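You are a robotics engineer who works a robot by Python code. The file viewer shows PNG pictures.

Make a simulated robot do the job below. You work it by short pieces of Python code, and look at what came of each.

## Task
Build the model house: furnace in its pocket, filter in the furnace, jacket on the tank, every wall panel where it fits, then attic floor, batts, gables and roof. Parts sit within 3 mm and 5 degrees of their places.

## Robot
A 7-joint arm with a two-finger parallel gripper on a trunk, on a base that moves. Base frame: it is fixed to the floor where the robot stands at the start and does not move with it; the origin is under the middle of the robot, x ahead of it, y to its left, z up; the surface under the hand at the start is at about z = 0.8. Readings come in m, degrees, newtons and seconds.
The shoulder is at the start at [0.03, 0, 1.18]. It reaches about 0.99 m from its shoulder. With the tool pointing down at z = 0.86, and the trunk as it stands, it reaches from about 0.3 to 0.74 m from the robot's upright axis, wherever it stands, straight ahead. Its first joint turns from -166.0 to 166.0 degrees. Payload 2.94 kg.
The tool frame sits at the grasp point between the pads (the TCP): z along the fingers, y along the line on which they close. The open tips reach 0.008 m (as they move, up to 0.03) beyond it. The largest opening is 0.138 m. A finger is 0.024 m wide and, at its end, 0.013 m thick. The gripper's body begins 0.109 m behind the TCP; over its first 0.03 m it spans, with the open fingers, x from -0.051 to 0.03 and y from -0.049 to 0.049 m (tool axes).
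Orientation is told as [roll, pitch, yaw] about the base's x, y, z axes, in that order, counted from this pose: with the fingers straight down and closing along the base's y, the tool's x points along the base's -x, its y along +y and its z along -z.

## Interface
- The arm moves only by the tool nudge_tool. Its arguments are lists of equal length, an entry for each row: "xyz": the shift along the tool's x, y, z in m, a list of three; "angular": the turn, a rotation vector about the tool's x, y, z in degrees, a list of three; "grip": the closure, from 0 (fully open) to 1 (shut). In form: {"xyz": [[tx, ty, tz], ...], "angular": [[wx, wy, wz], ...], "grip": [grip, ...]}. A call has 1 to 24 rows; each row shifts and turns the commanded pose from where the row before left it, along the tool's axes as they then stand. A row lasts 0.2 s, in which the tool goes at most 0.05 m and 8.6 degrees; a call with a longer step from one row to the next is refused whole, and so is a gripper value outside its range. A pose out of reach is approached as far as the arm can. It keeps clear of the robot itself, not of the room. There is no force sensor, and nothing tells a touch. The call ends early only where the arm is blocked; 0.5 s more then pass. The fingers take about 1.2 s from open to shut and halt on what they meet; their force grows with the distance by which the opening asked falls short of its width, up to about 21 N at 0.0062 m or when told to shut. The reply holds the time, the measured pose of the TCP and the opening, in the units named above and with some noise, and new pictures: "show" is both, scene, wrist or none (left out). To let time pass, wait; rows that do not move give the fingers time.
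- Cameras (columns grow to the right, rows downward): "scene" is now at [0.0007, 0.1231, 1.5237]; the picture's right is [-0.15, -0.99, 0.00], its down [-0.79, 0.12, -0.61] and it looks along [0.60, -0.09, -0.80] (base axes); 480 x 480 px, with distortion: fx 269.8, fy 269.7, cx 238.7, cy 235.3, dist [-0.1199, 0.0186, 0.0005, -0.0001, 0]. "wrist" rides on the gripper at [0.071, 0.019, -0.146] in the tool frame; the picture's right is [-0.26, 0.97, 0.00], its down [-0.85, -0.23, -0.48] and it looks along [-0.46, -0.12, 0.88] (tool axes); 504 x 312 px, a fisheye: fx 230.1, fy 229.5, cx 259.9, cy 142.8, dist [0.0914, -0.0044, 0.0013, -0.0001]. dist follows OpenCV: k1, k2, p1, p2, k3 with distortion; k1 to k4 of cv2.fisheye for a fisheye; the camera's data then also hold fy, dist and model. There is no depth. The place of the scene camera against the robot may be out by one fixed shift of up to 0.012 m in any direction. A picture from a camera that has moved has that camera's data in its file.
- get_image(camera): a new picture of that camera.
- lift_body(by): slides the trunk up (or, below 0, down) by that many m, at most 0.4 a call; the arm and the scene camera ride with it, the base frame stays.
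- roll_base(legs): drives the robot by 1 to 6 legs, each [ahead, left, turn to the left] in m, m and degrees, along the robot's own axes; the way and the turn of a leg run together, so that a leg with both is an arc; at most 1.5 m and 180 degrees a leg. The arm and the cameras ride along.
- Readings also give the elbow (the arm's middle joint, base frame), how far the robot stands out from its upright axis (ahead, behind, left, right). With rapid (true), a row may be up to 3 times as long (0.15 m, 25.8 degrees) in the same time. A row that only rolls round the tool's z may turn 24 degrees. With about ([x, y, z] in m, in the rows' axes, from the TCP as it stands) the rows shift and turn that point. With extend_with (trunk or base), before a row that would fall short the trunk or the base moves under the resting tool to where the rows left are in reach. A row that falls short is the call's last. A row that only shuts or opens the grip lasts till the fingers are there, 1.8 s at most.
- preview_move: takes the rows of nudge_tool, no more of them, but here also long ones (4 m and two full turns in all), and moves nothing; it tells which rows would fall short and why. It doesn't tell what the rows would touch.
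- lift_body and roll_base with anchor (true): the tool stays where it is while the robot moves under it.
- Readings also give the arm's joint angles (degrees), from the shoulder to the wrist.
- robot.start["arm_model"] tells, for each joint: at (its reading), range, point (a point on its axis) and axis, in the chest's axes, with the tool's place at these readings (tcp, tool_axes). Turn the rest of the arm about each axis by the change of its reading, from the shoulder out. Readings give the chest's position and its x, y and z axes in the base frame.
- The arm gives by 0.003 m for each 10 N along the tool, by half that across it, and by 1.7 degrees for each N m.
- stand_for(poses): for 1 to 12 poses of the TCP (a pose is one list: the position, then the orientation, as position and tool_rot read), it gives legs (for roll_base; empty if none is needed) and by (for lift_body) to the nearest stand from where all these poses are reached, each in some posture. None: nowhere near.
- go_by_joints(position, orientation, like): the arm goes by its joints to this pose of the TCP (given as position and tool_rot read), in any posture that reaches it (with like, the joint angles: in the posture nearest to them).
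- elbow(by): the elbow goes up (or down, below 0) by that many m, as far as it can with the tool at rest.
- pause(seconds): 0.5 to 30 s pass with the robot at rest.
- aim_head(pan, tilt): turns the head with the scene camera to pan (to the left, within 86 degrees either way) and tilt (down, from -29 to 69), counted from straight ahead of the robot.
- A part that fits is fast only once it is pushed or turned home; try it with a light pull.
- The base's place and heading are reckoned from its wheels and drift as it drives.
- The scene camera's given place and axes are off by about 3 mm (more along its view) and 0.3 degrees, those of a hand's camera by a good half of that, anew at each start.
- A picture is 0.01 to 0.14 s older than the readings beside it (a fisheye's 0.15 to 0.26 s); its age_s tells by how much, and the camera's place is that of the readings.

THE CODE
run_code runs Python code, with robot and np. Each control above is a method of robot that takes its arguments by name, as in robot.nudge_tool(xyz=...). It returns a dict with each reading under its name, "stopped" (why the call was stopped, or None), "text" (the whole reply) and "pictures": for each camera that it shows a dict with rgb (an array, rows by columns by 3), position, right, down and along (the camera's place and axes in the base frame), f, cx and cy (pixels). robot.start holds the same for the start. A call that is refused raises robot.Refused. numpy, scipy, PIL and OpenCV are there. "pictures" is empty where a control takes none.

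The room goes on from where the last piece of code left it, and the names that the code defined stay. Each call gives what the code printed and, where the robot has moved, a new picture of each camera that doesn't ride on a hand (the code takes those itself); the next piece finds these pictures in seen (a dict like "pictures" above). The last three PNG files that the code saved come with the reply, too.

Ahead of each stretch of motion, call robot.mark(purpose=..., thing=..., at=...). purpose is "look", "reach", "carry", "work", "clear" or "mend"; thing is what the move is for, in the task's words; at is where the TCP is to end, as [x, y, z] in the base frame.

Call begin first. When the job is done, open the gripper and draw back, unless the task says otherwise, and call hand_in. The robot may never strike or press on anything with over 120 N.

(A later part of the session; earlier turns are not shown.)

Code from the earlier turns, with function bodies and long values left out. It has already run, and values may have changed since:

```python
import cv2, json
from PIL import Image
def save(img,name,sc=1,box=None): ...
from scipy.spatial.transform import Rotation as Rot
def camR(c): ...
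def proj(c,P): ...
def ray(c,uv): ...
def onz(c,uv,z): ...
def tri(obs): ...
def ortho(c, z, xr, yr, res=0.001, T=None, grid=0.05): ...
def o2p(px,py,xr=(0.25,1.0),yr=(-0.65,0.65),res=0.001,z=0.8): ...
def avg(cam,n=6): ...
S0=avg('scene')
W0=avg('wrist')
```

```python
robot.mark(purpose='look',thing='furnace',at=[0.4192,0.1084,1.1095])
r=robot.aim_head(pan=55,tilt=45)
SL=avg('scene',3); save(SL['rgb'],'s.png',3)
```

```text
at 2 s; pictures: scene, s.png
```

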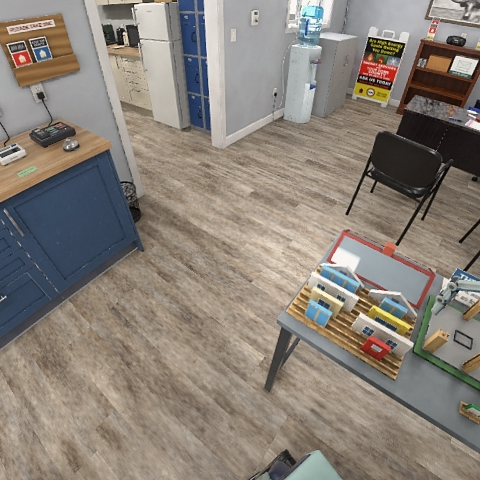

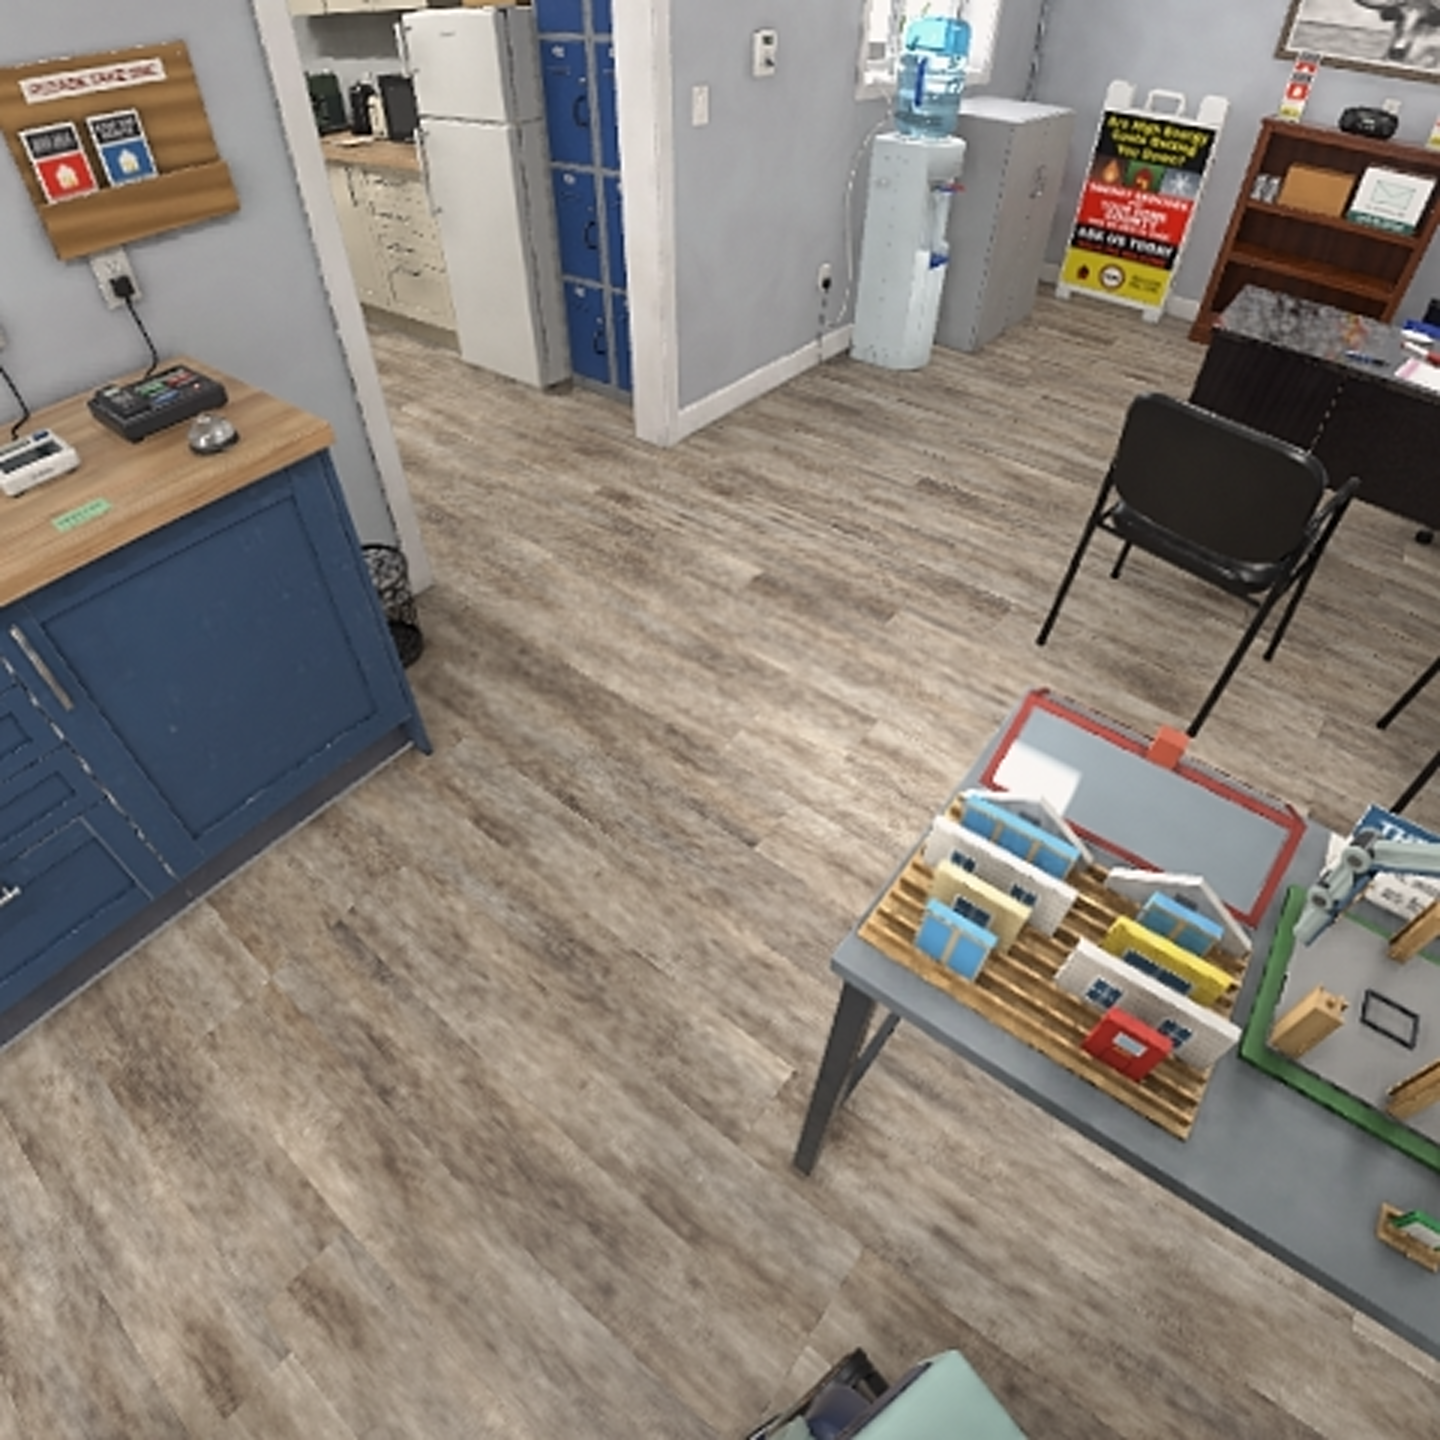

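```python
AM=robot.start['arm_model']
def fk(q):
    T=np.eye(4)
    for i in range(7):
        a=np.array(AM['axis'][i]);a/=np.linalg.norm(a);p=np.array(AM['point'][i])
        R=Rot.from_rotvec(a*np.radians(q[i]-AM['at'][i])).as_matrix()
        M=np.eye(4);M[:3,:3]=R;M[:3,3]=p-R@p;T=T@M
    M=np.eye(4);M[:3,:3]=np.array(AM['tool_axes']).T;M[:3,3]=AM['tcp']
    return T@M
P=np.array(AM['point'])
print(np.linalg.norm(P[3]-P[1]),np.linalg.norm(P[5]-P[3]),np.linalg.norm(np.array(AM['tcp'])-P[5]))
print(tri([(S0,(80+390/8,160+195/8)),(SL,(1175/3,730/3))]), [onz(S0,(80+390/8,160+205/8),z) for z in (0.86,0.88,0.9,0.92)])
print([onz(S0,(170+1105/8,120+260/8),z) for z in (0.83,0.85)])
print([onz(SL,(862/3,1350/3),z) for z in (0.05,0.15,0.3)],onz(SL,(955/3,1350/3),1.04))
poses=[[0.745,0.40,0.89,0,0,16],[0.90,-0.31,0.85,0,0,16],[0.515,-0.055,0.83,0,0,106],[0.535,-0.165,0.84,0,0,16],[0.38,0.41,0.86,0,0,106],[0.71,-0.5,0.815,0,0,16],[0.72,0.0,1.05,0,0,16]]
print(robot.stand_for(poses=poses))
```

```text
0.3616654946217568 0.351680508416375 0.272
(array([0.77310795, 0.41100853, 0.87362333]), [array([0.2, 1. ]), array([ 0.6, -0.9])]) [array([0.78808645, 0.41762871, 0.86      ]), array([0.76435927, 0.40875335, 0.88      ]), array([0.74063209, 0.399878  , 0.9       ]), array([0.71690491, 0.39100264, 0.92      ])]
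[array([ 0.92393888, -0.3172999 ,  0.83      ]), array([ 0.89732106, -0.30460278,  0.85      ])]
[array([0.21312906, 0.16798623, 0.05      ]), array([0.19686103, 0.17071388, 0.15      ]), array([0.17245898, 0.17480535, 0.3       ])] [0.08987516 0.16621081 1.04      ]
{'stopped': None, 'text': 'legs: [[0.375, 0.0, 0.0], [0.0, 0.0, -15.0]]\nby: -0.4', 'legs': [[0.375, 0.0, 0.0], [0.0, 0.0, -15.0]], 'by': -0.4, 'pictures': {}}
at 2 s; pictures: scene
```

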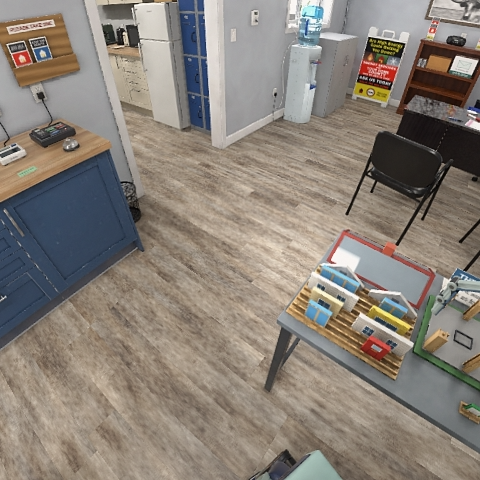

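```python
robot.mark(purpose='reach',thing='furnace',at=[0.59,0.11,1.11])
r=robot.roll_base(legs=[[0.202,-0.139,16.0]])
print(r['text'])
r=robot.aim_head(pan=-8,tilt=56)
print(r['text'])
S1=avg('scene');W1=avg('wrist')
save(S1['rgb'],'s.png',3);save(W1['rgb'],'w.png',3)
```

```text
time_s: 3.9
position: [0.5878, 0.1096, 1.1103]
tool_rot: [0.0, 0.0, 16.4]
width: 0.1379
joint angles: [-14.7, 8.2, 1.1, 112.5, -0.2, 59.3, 15.9]
elbow: [0.3195, -0.0593, 1.5299]
trunk travel left (down, up): [-0.4, 0.054]
robot x, y, heading: [0.2199, -0.1126, 16.5]
stands out: [0.47, 0.283, 0.299, 0.283]
chest position: [0.2171, -0.1123, 1.1798]
chest axes: [[0.9594, 0.2821, -0.0002], [-0.2821, 0.9594, 0.0001], [0.0002, -0.0001, 1.0]]
head pan, tilt: [55.0, 45.0]
time_s: 5.6
position: [0.5881, 0.1096, 1.1103]
tool_rot: [0.0, 0.0, 16.4]
width: 0.1379
joint angles: [-14.7, 8.2, 1.1, 112.5, -0.2, 59.3, 15.9]
elbow: [0.3205, -0.0569, 1.533]
trunk travel left (down, up): [-0.4, 0.054]
robot x, y, heading: [0.2204, -0.1128, 16.5]
stands out: [0.469, 0.283, 0.283, 0.283]
chest position: [0.2174, -0.1124, 1.1798]
chest axes: [[0.9593, 0.2823, 0.0], [-0.2823, 0.9593, 0.0], [0.0, 0.0, 1.0]]
head pan, tilt: [-8.1, 55.9]
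at 6 s; pictures: scene, s.png, w.png
```

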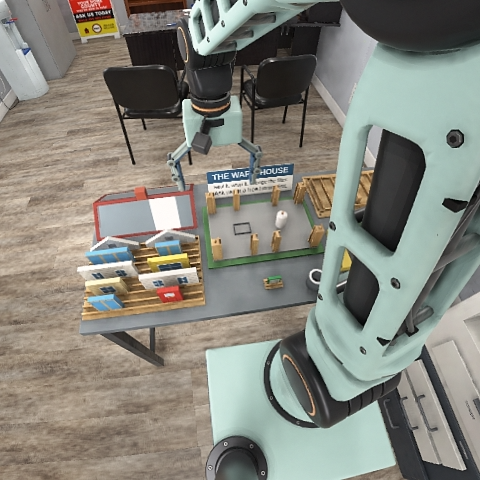

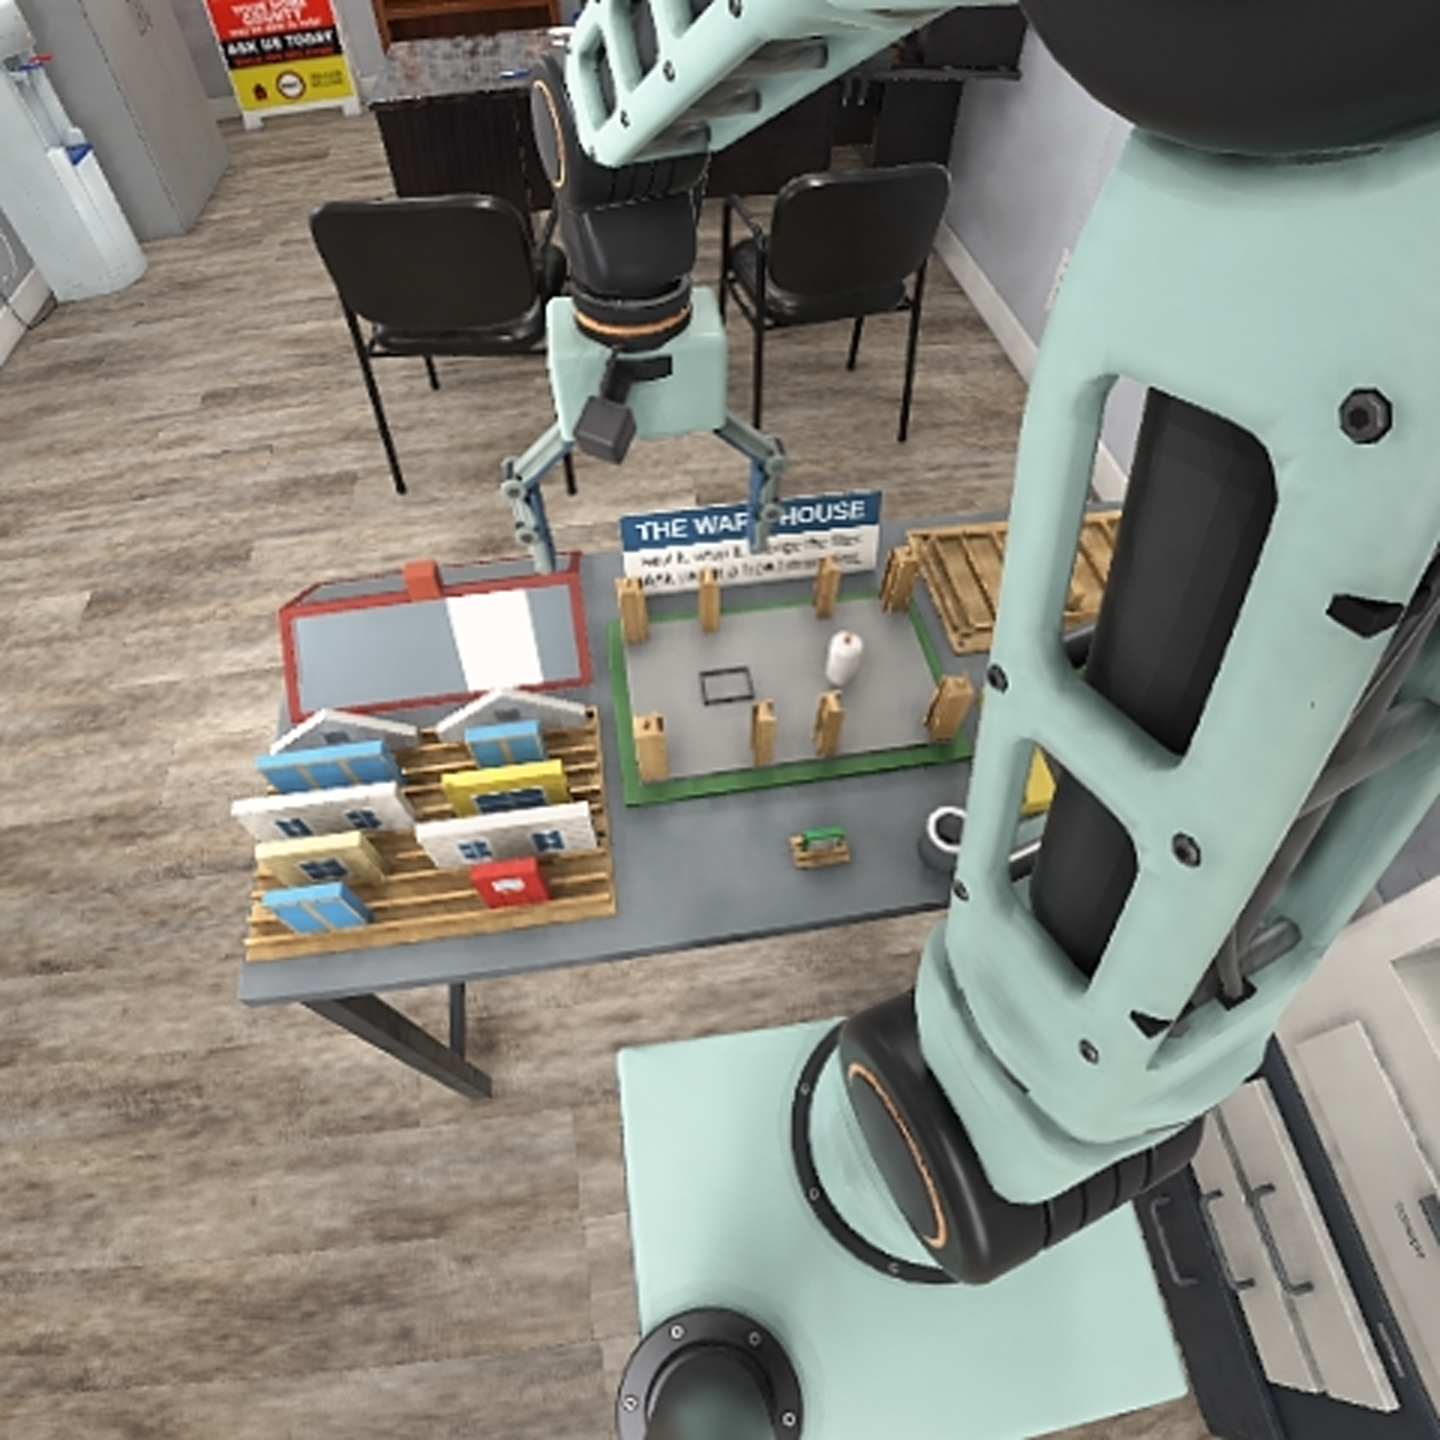

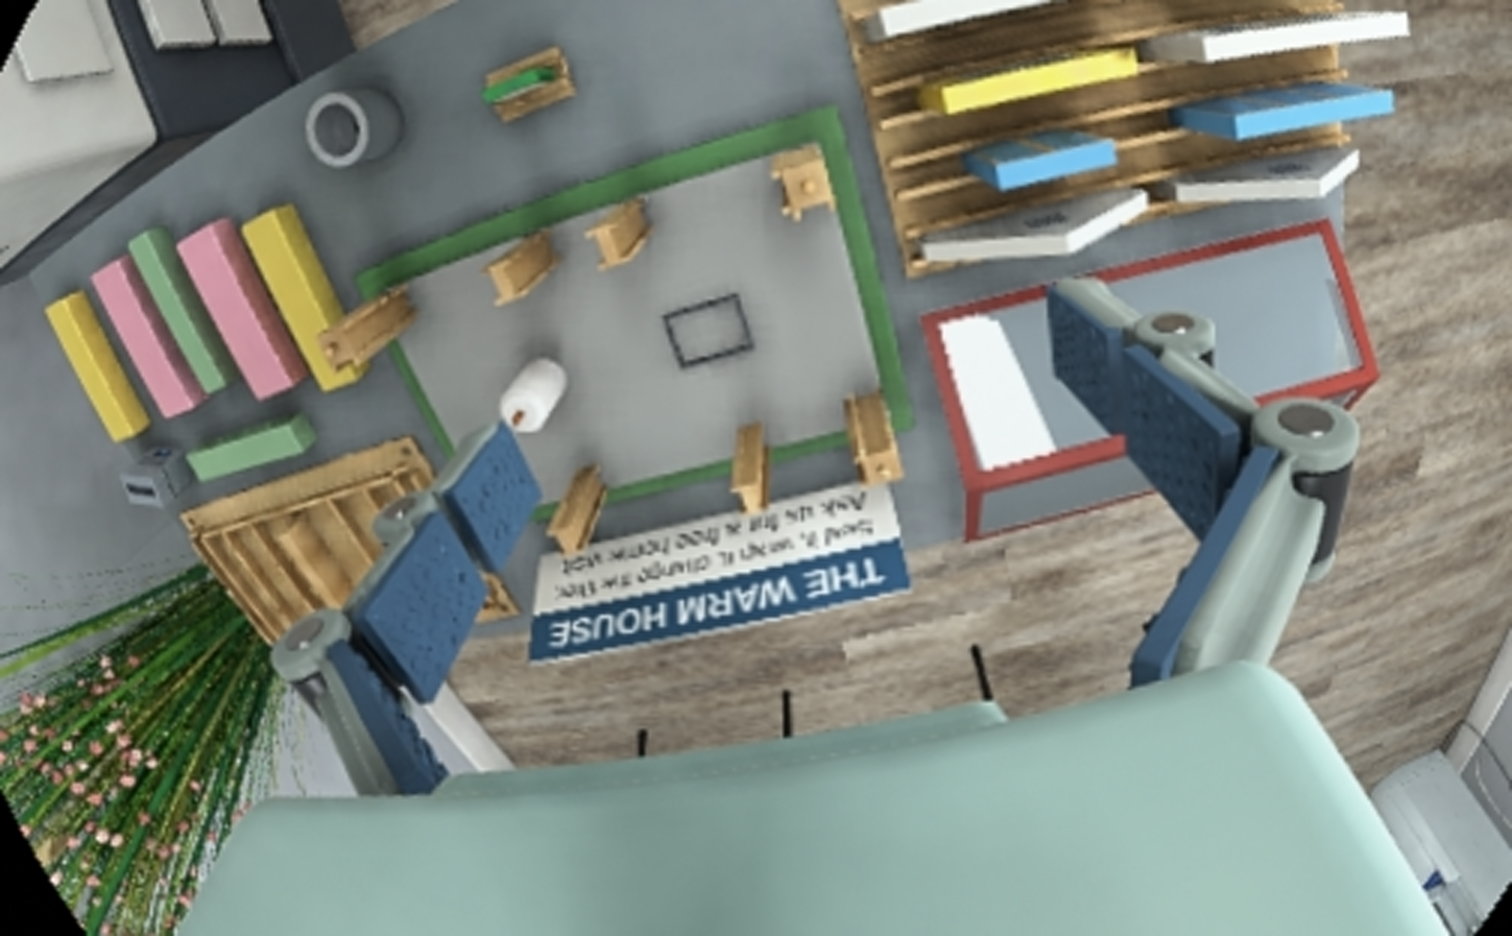

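```python
TH=16.2
def Rz(a): return Rot.from_euler('z',a,degrees=True).as_matrix()
TT=np.eye(4);TT[:3,:3]=Rz(TH)
def t2b(p): return np.asarray(p,float)@Rz(TH).T
def b2t(p): return np.asarray(p,float)@Rz(TH)
def tcam(c):
    d=dict(c)
    for k in('position','right','down','along'): d[k]=b2t(c[k])
    return d
PIC={}
def grab(name,cam='wrist',n=6):
    PIC[name]=tcam(avg(cam,n)); return PIC[name]
PIC['S0']=tcam(S0);PIC['W0']=tcam(W0);PIC['S1']=tcam(S1);PIC['W1']=tcam(W1)
def so(name,z,xr,yr,res,fn='o.png',grid=0.05): Image.fromarray(ortho(PIC[name],z,xr,yr,res,grid=grid)).save(fn)
so('W1',0.8,(0.38,0.96),(-0.8,0.4),0.0007,'w.png')
so('S1',0.8,(0.38,0.96),(-0.8,0.4),0.0007,'s.png')
print(PIC['W1']['position'],PIC['S1']['position'])
```

```text
[ 0.52483088 -0.04053255  1.2554    ] [ 0.17514322 -0.04484399  1.5193    ]
at 6 s; pictures: w.png, s.png
```

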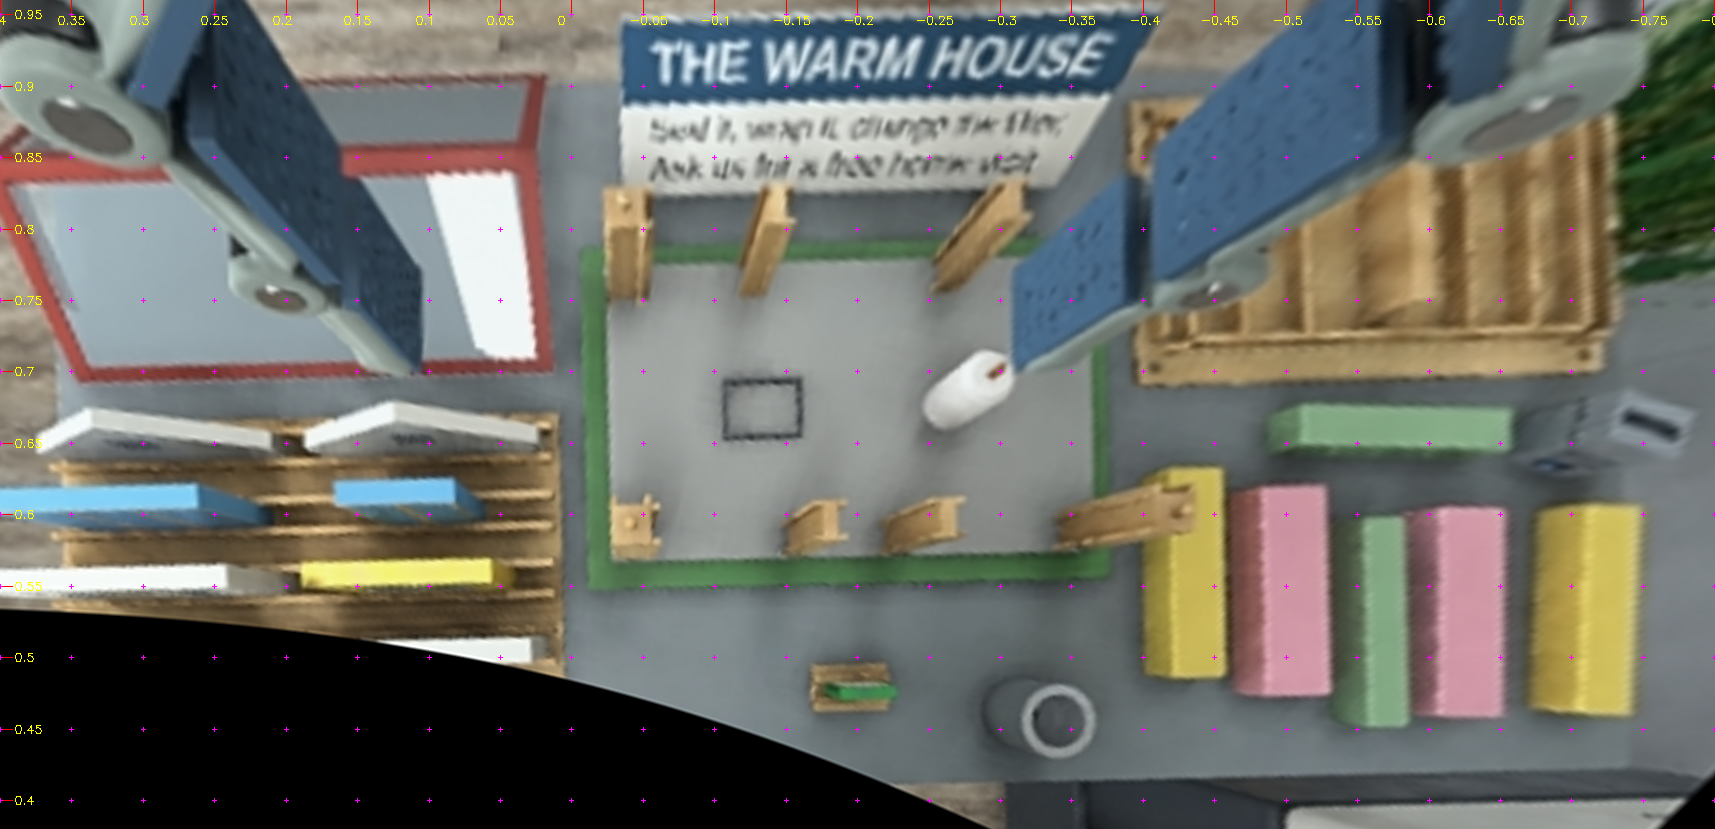

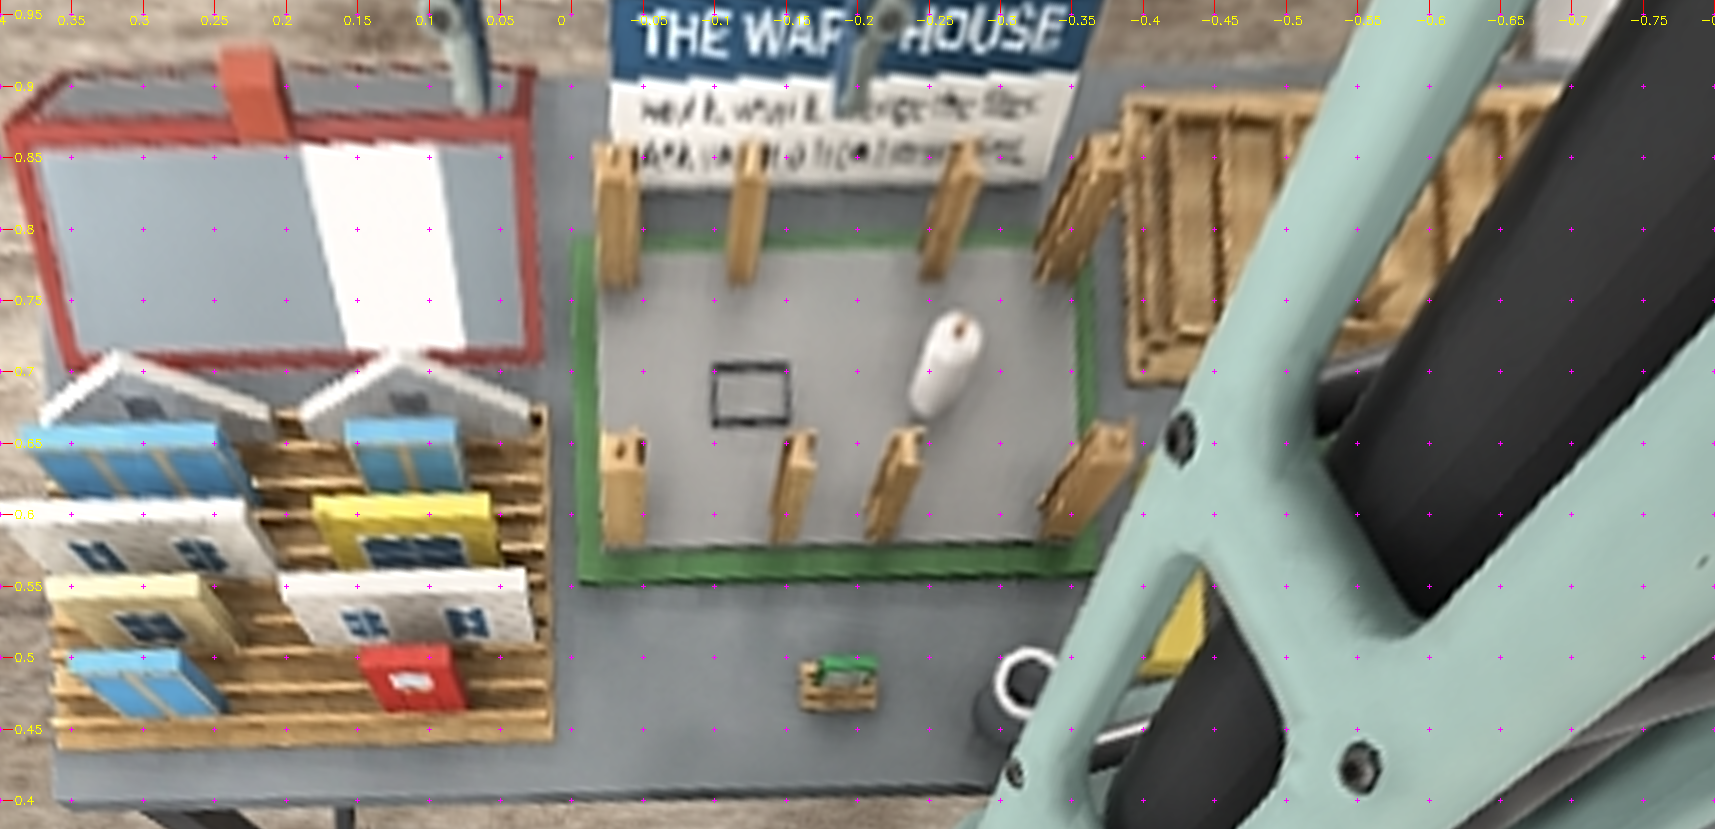

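```python
TH=17.4
RAW={'S0':S0,'W0':W0,'S1':S1,'W1':W1}
PIC={k:tcam(v) for k,v in RAW.items()}
def grab(name,cam='wrist',n=6):
    RAW[name]=avg(cam,n); PIC[name]=tcam(RAW[name]); PIC[name]['width']=LAST['width']; return PIC[name]
R0=np.diag([-1.,1,-1])
def Rtool(yaw,roll=0,pitch=0): return Rot.from_euler('xyz',[roll,pitch,yaw],degrees=True).as_matrix()@R0
def meas(r):
    p=b2t(r['position']); R=Rz(-TH)@Rot.from_euler('xyz',r['tool_rot'],degrees=True).as_matrix()
    return p,Rot.from_matrix(R).as_euler('xyz',degrees=True)
LAST=r
CMD={'p':meas(r)[0],'R':Rtool(meas(r)[1][2]),'g':0.0}
def G(w): return float(np.clip(1-w/0.138,0,1))
def plan(wps,v=0.045,w=8.0,blend=0.03,ease=True):
    # wps: list of (pos, yaw or R or None, grip or None); a smooth path through them, cut into rows
    ps=[CMD['p']];Rs=[CMD['R']];gs=[CMD['g']]
    for p,y,g in wps:
        ps.append(np.array(p,float)); Rs.append(Rs[-1] if y is None else (y if np.ndim(y) else Rtool(y))); gs.append(gs[-1] if g is None else g)
    rv=[Rot.from_matrix(Rs[i+1]@Rs[i].T).as_rotvec() for i in range(len(ps)-1)]
    T=[max(np.linalg.norm(ps[i+1]-ps[i])/v,np.degrees(np.linalg.norm(rv[i]))/w,abs(gs[i+1]-gs[i])/0.15,1e-6) for i in range(len(ps)-1)]
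    ct=np.r_[0,np.cumsum(T)]
    def at(t):
        i=min(np.searchsorted(ct,t,side='right')-1,len(T)-1); s=(t-ct[i])/T[i]
        p=ps[i]+s*(ps[i+1]-ps[i])
        for j in range(1,len(T)):
            h=min(blend/v,T[j-1]/2,T[j]/2)
            if h>0 and abs(t-ct[j])<h:
                dv=(ps[j+1]-ps[j])/T[j]-(ps[j]-ps[j-1])/T[j-1]; p=p+dv*(h-abs(t-ct[j]))**2/(4*h)
        return p,Rot.from_rotvec(rv[i]*s).as_matrix()@Rs[i],gs[i]+s*(gs[i+1]-gs[i])
    tot=ct[-1]
    n=int(np.ceil(tot-1e-6))
    if ease and n>=2:
        n=int(np.ceil(tot+1)); wts=np.ones(n); wts[0]=wts[-1]=0.5
    else: n=max(n,1); wts=np.ones(n)
    ts=np.cumsum(wts)/wts.sum()*tot
    return [at(min(t,tot)) for t in ts]
def torows(pts,p0=None,R_0=None):
    p=CMD['p'] if p0 is None else p0;R=CMD['R'] if R_0 is None else R_0;X=[];A=[];Gs=[]
    for q,Q,g in pts:
        X.append([float(a) for a in R.T@(q-p)]);A.append([float(a) for a in np.degrees(Rot.from_matrix(R.T@Q).as_rotvec())]);Gs.append(float(np.clip(g,0,1)));p,R=q,Q
    return dict(xyz=X,angular=A,grip=Gs)
def status(r=None):
    r=r or LAST; p,e=meas(r); ec=Rot.from_matrix(CMD['R']@R0).as_euler('xyz',degrees=True)
    print('t',r['time_s'],'p',np.round(p,4),'err_mm',np.round((p-CMD['p'])*1000,1),'rot',np.round(e,2),'cmd',np.round(ec,2),'w',r['width'],'q',r['joint angles'],'trunk',r['trunk travel left (down, up)'],'stop',r['stopped'])
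def run(pts,quiet=False):
    global LAST
    for i in range(0,len(pts),24):
        ch=pts[i:i+24]; r=robot.nudge_tool(**torows(ch)); LAST=r
        CMD['p'],CMD['R'],CMD['g']=ch[-1]
        if r['stopped']:
            print('STOPPED',r['text']); status(); raise RuntimeError('stopped')
    if not quiet: status()
    return r
def go(wps,**k): return run(plan(wps,**k))
def prev(wps,**k):
    pts=plan(wps,**k); print(len(pts),'rows'); 
    if len(pts)>24: pts=[pts[i] for i in np.linspace(0,len(pts)-1,24).round().astype(int)]
    print(robot.preview_move(**torows(pts))['text'])
def grip(g): return run([(CMD['p'],CMD['R'],g)])
def mark(purpose,thing,p): robot.mark(purpose=purpose,thing=thing,at=[float(round(a,4)) for a in t2b(p)])
print(CMD, meas(r))
for i in range(4): print(robot.get_image(camera='wrist')['pictures']['wrist']['position'])
print(onz(PIC['W1'],(143/3,487/3),0.855),onz(PIC['W1'],(143/3,487/3),0.85))
prev([((0.63,-0.37,1.04),0,None),((0.64,-0.69,0.93),-10,G(0.08)),((0.64,-0.69,0.86),-10,None)])
prev([((0.475,-0.2,0.95),90,None),((0.475,-0.2,0.85),90,None)])
prev([((0.475,-0.2,0.95),-90,None),((0.475,-0.2,0.85),-90,None)])
prev([((0.84,0.17,0.95),0,None),((0.84,0.17,0.90),0,None)])
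save(W1['rgb'],'w.png',14,(20,125,90,185))
```

```text
{'p': array([ 0.59396361, -0.07128115,  1.1103    ]), 'R': array([[-0.9998477 ,  0.01745241,  0.        ],
       [ 0.01745241,  0.9998477 ,  0.        ],
       [ 0.        ,  0.        , -1.        ]]), 'g': 0.0} (array([ 0.59396361, -0.07128115,  1.1103    ]), array([ 0.,  0., -1.]))
[0.5153 0.1075 1.2554]
[0.5153 0.1075 1.2554]
[0.5153 0.1075 1.2554]
[0.5153 0.1075 1.2554]
[ 0.6314441 -0.6755049  0.855    ] [ 0.63278747 -0.68329699  0.85      ]
17 rows
every row is in reach
15 rows
every row is in reach
15 rows
every row is in reach
11 rows
would fall short: row 10 (row 10: the arm is stretched; short by 0.023 m and 0.0 degrees; no clear posture reaches the last pose from here; it does with the base 0.1 m ahead and 0.0 to the left; it does with the tool turned by [13.0, -7.0, 0.0] degrees about the base axes; with extend_with the robot looks for a place from which the rows are in reach)
at 6 s; pictures: scene, w.png
```

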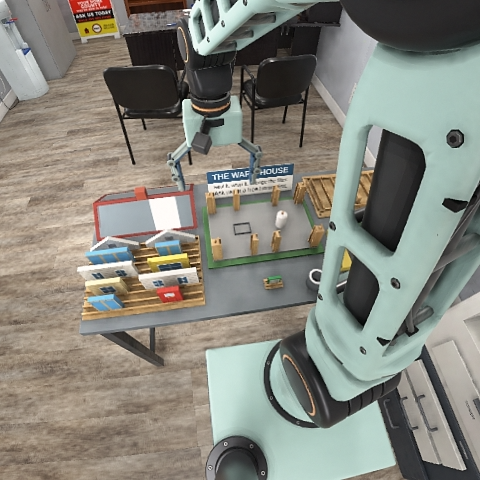

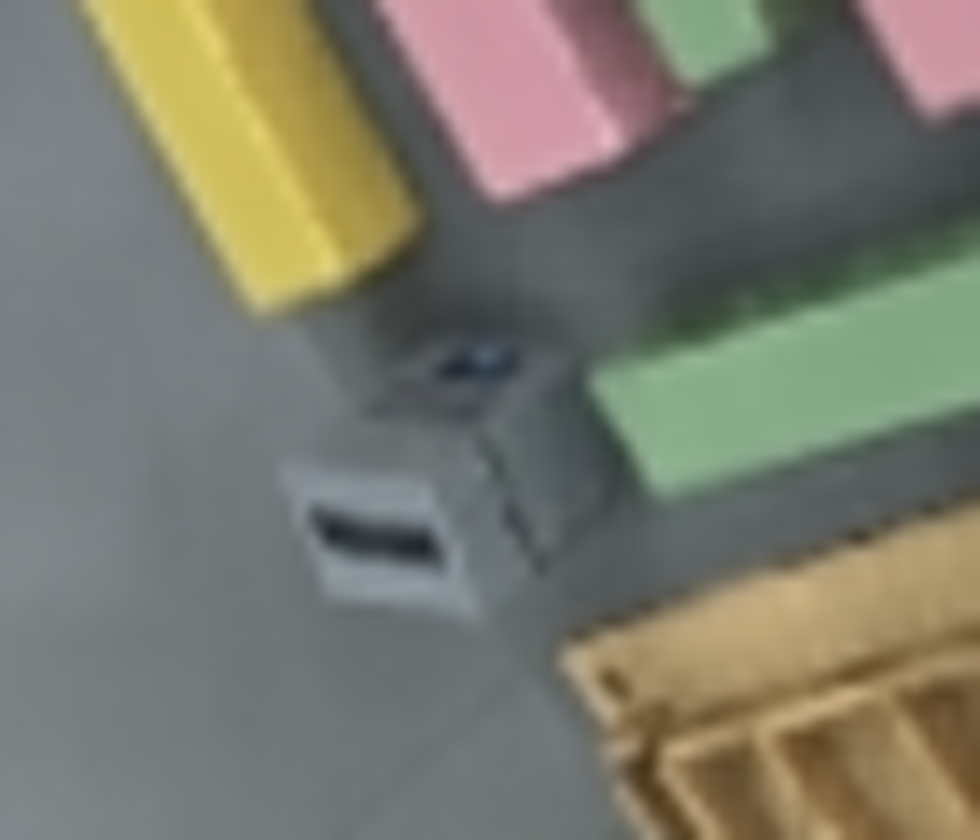

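```python
mark('reach','furnace',(0.632,-0.675,0.85))
go([((0.615,-0.33,1.03),-8,None)])
grab('W2')
go([((0.632,-0.672,0.945),-18,G(0.085))])
grab('W3');grab('S3','scene')
save(PIC['W2']['rgb'],'w.png',3);save(PIC['W3']['rgb'],'w2.png',3)
```

```text
t 7.7 p [ 0.6168 -0.3292  1.0307] err_mm [1.8 0.8 0.7] rot [ 0.2  0.  -8.1] cmd [ 0.  0. -8.] w 0.1379 q [10.3, 20.1, -11.2, 111.2, 5.1, 49.2, -17.1] trunk [-0.4, 0.054] stop None
t 10.1 p [ 0.6339 -0.6697  0.9449] err_mm [ 1.9  2.3 -0.1] rot [  0.1  -0.1 -17.8] cmd [  0.   0. -18.] w 0.0845 q [42.3, 59.1, -12.6, 57.1, 12.1, 64.8, -37.3] trunk [-0.4, 0.054] stop None
at 10 s; pictures: scene, w.png, w2.png
```

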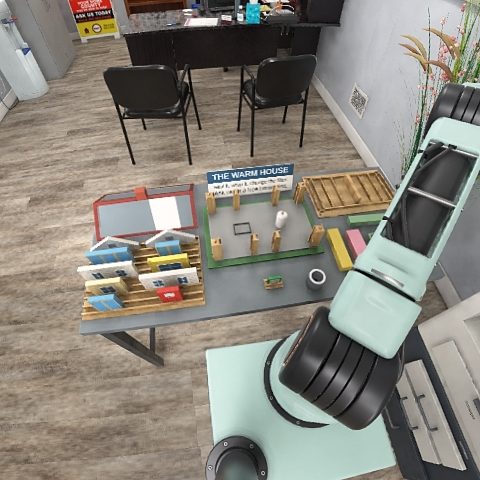

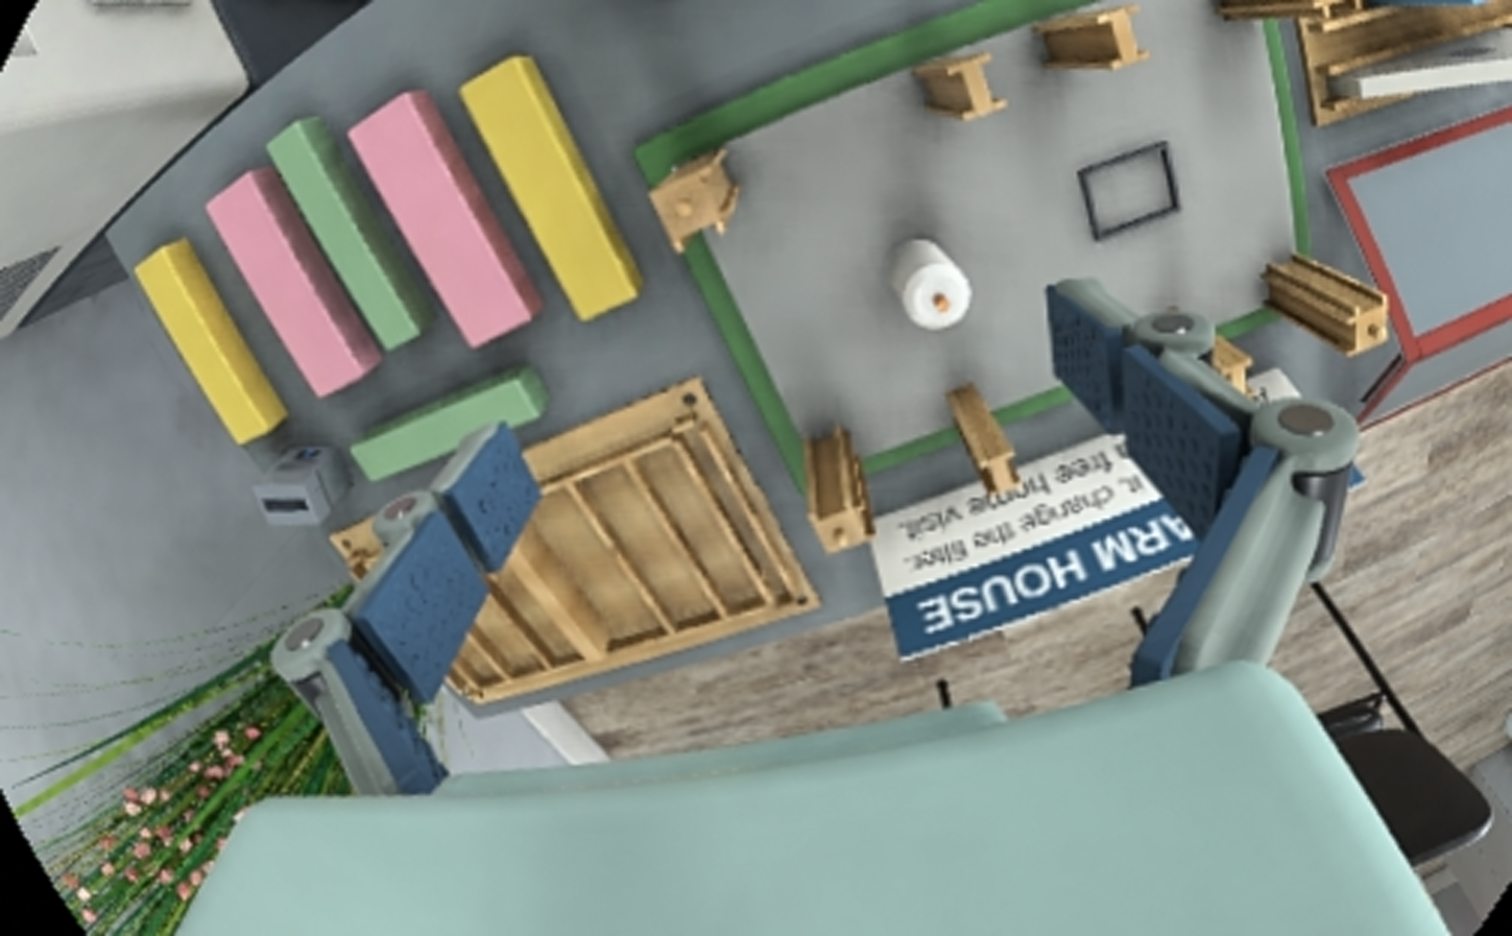

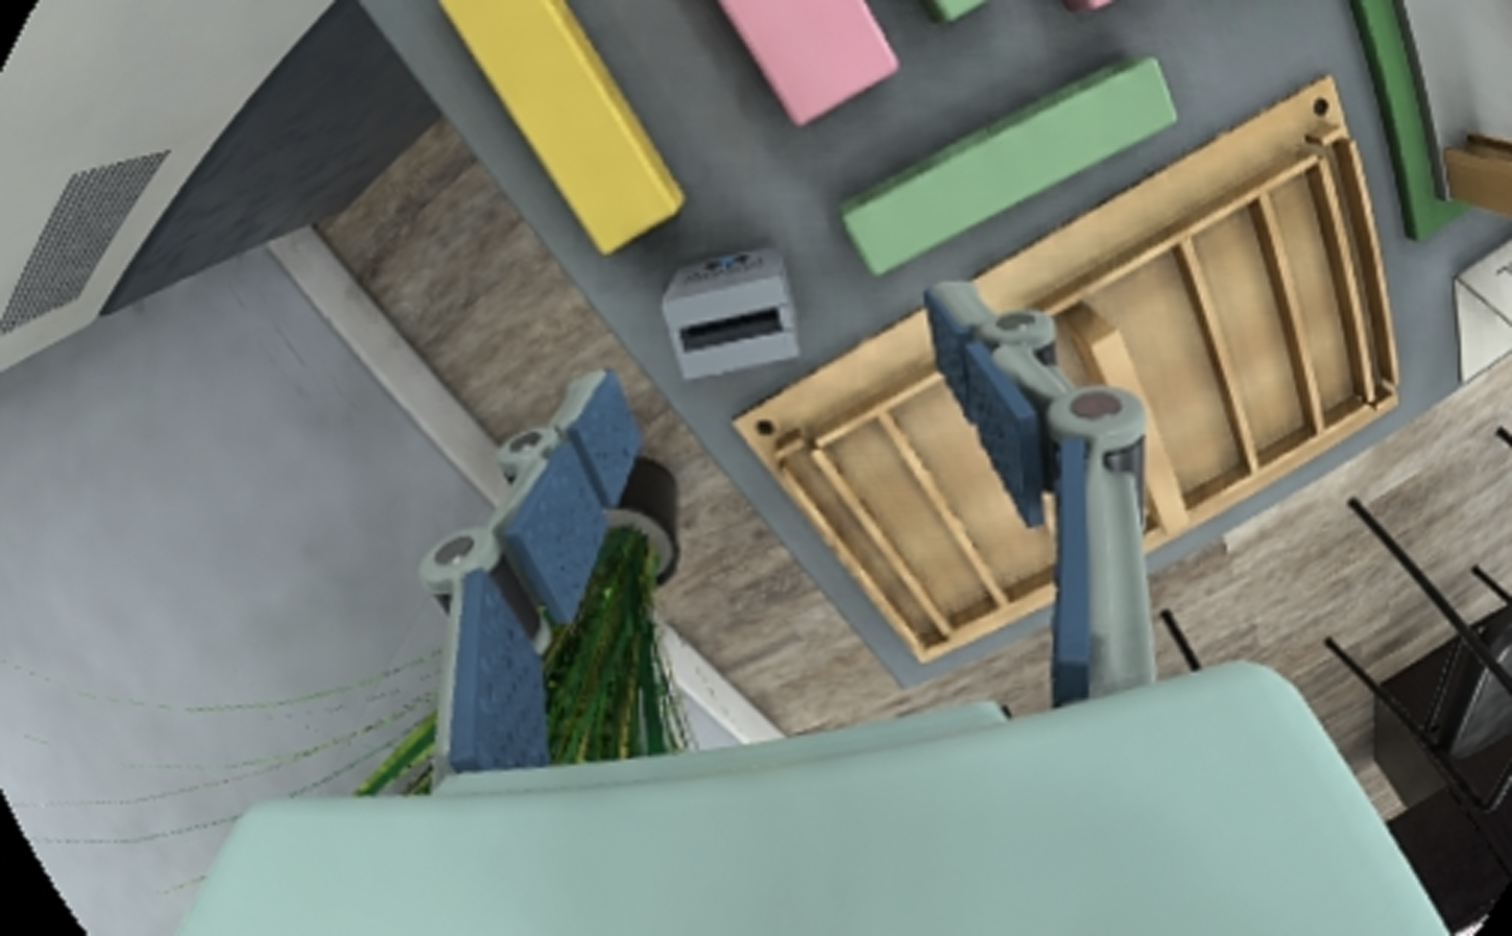

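```python
def zoom(c,box,sc=8,lines=(),pts=(),fn=None,step=10,gain=None):
    im=np.array(c['rgb'])[box[1]:box[3],box[0]:box[2]]
    if gain:
        lo,hi=np.percentile(im,[0.5,99.5]); im=np.clip((im.astype(float)-lo)/(hi-lo)*255,0,255).astype(np.uint8)
    im=np.ascontiguousarray(cv2.resize(im,None,fx=sc,fy=sc,interpolation=cv2.INTER_CUBIC))
    f=lambda uv:((np.asarray(uv,float)-box[:2]+0.5)*sc-0.5)
    for x in range((box[0]+step-1)//step*step,box[2],step):
        X=int(round(f((x,0))[0]));cv2.line(im,(X,0),(X,8),(255,255,0),1);cv2.putText(im,str(x),(X-12,20),0,0.4,(255,255,0),1)
    for y in range((box[1]+step-1)//step*step,box[3],step):
        Y=int(round(f((0,y))[1]));cv2.line(im,(0,Y),(8,Y),(255,255,0),1);cv2.putText(im,str(y),(10,Y+4),0,0.4,(255,255,0),1)
    for L in lines:
        a,b=np.array(L[0],float),np.array(L[1],float);col=L[2] if len(L)>2 else (255,0,0)
        uv=f(proj(c,a+np.linspace(0,1,12)[:,None]*(b-a)))
        if np.abs(uv).max()<1e5: cv2.polylines(im,[np.round(uv*16).astype(np.int32)],False,col,1,cv2.LINE_AA,4)
    for p in pts:
        uv=f(proj(c,p) if len(p)==3 else p); cv2.drawMarker(im,tuple(int(round(a)) for a in uv),(255,0,255),cv2.MARKER_CROSS,9,1)
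    if fn: Image.fromarray(im).save(fn)
    return im
def unz(box,sc,X,Y): return np.array([(X+0.5)/sc-0.5+box[0],(Y+0.5)/sc-0.5+box[1]])
zoom(PIC['W3'],(170,70,360,190),8,fn='a.png')
zoom(PIC['W2'],(135,80,390,200),6,fn='b.png')
# nominal hand-eye from the start readings
def pose_of(c): 
    T=np.eye(4);T[:3,:3]=camR(c).T;T[:3,3]=c['position'];return T
p,e=meas(LAST);Tt=np.eye(4);Tt[:3,:3]=Rtool(e[2],e[0],e[1]);Tt[:3,3]=p
print(np.round(np.linalg.inv(Tt)@pose_of(PIC['W3']),4))
Tt=np.eye(4);Tt[:3,:3]=R0;Tt[:3,3]=[0.4192,0.1084,1.1095]
print(np.round(np.linalg.inv(Tt)@pose_of(W0),4))
print(robot.get_image(camera='wrist')['text'])
```

```text
[[-2.606e-01 -8.493e-01 -4.591e-01  7.180e-02]
 [ 9.654e-01 -2.293e-01 -1.239e-01  1.980e-02]
 [-1.000e-04 -4.755e-01  8.797e-01 -1.465e-01]
 [ 0.000e+00  0.000e+00  0.000e+00  1.000e+00]]
[[-2.616e-01 -8.483e-01 -4.604e-01  7.140e-02]
 [ 9.652e-01 -2.298e-01 -1.250e-01  1.960e-02]
 [ 2.000e-04 -4.771e-01  8.789e-01 -1.467e-01]
 [ 0.000e+00  0.000e+00  0.000e+00  1.000e+00]]
taken
at 10 s; pictures: a.png, b.png
```

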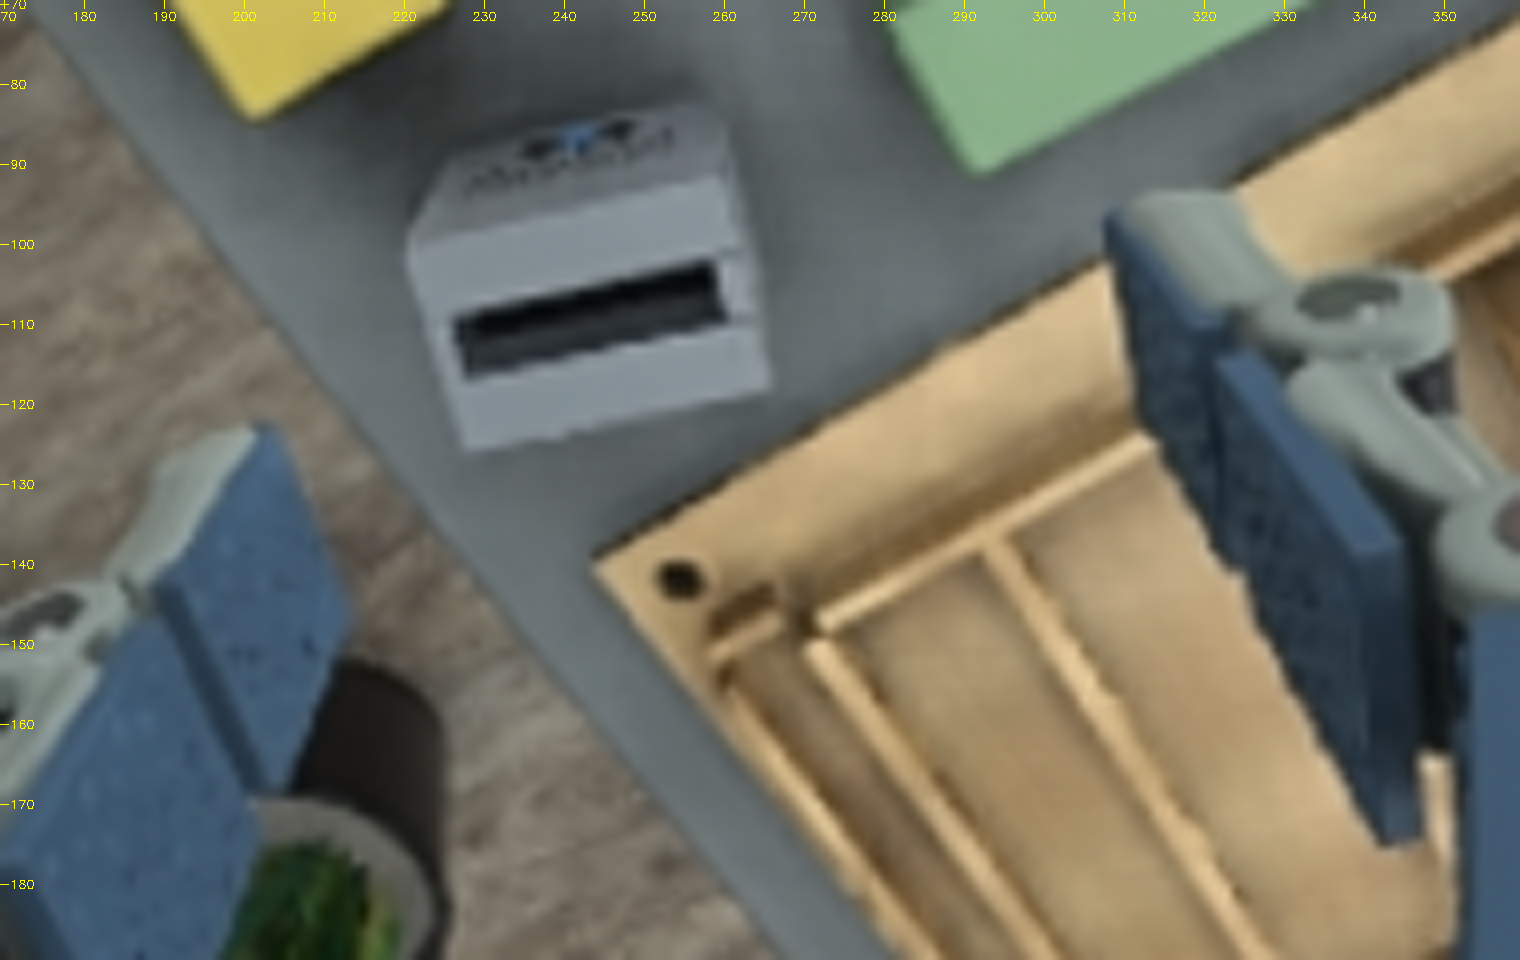

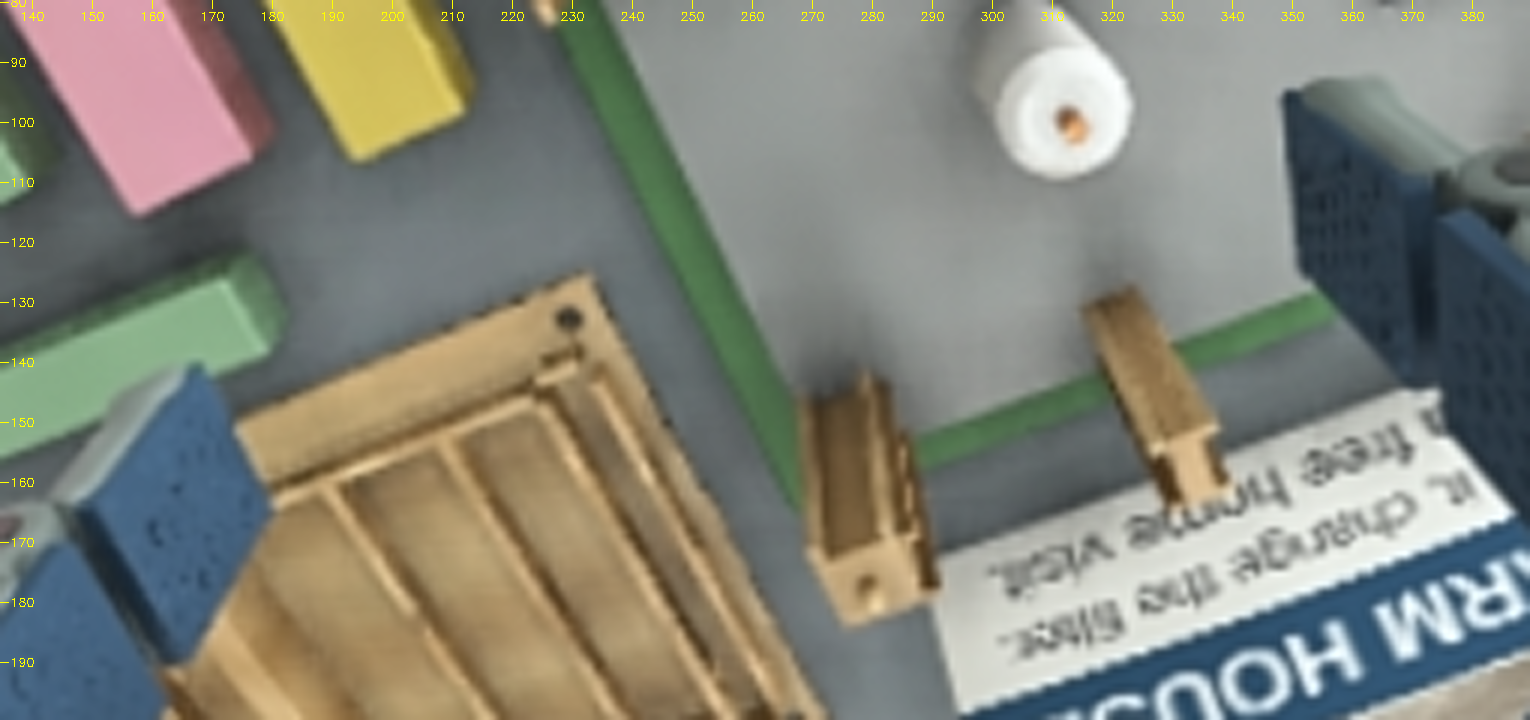

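```python
zoom(PIC['W2'],(70,130,135,195),14,fn='a.png',step=5)
zoom(PIC['W2'],(205,0,470,125),6,fn='b.png')
zoom(PIC['W1'],(95,35,310,195),7,fn='c.png')
```

```text
at 10 s; pictures: a.png, b.png, c.png
```

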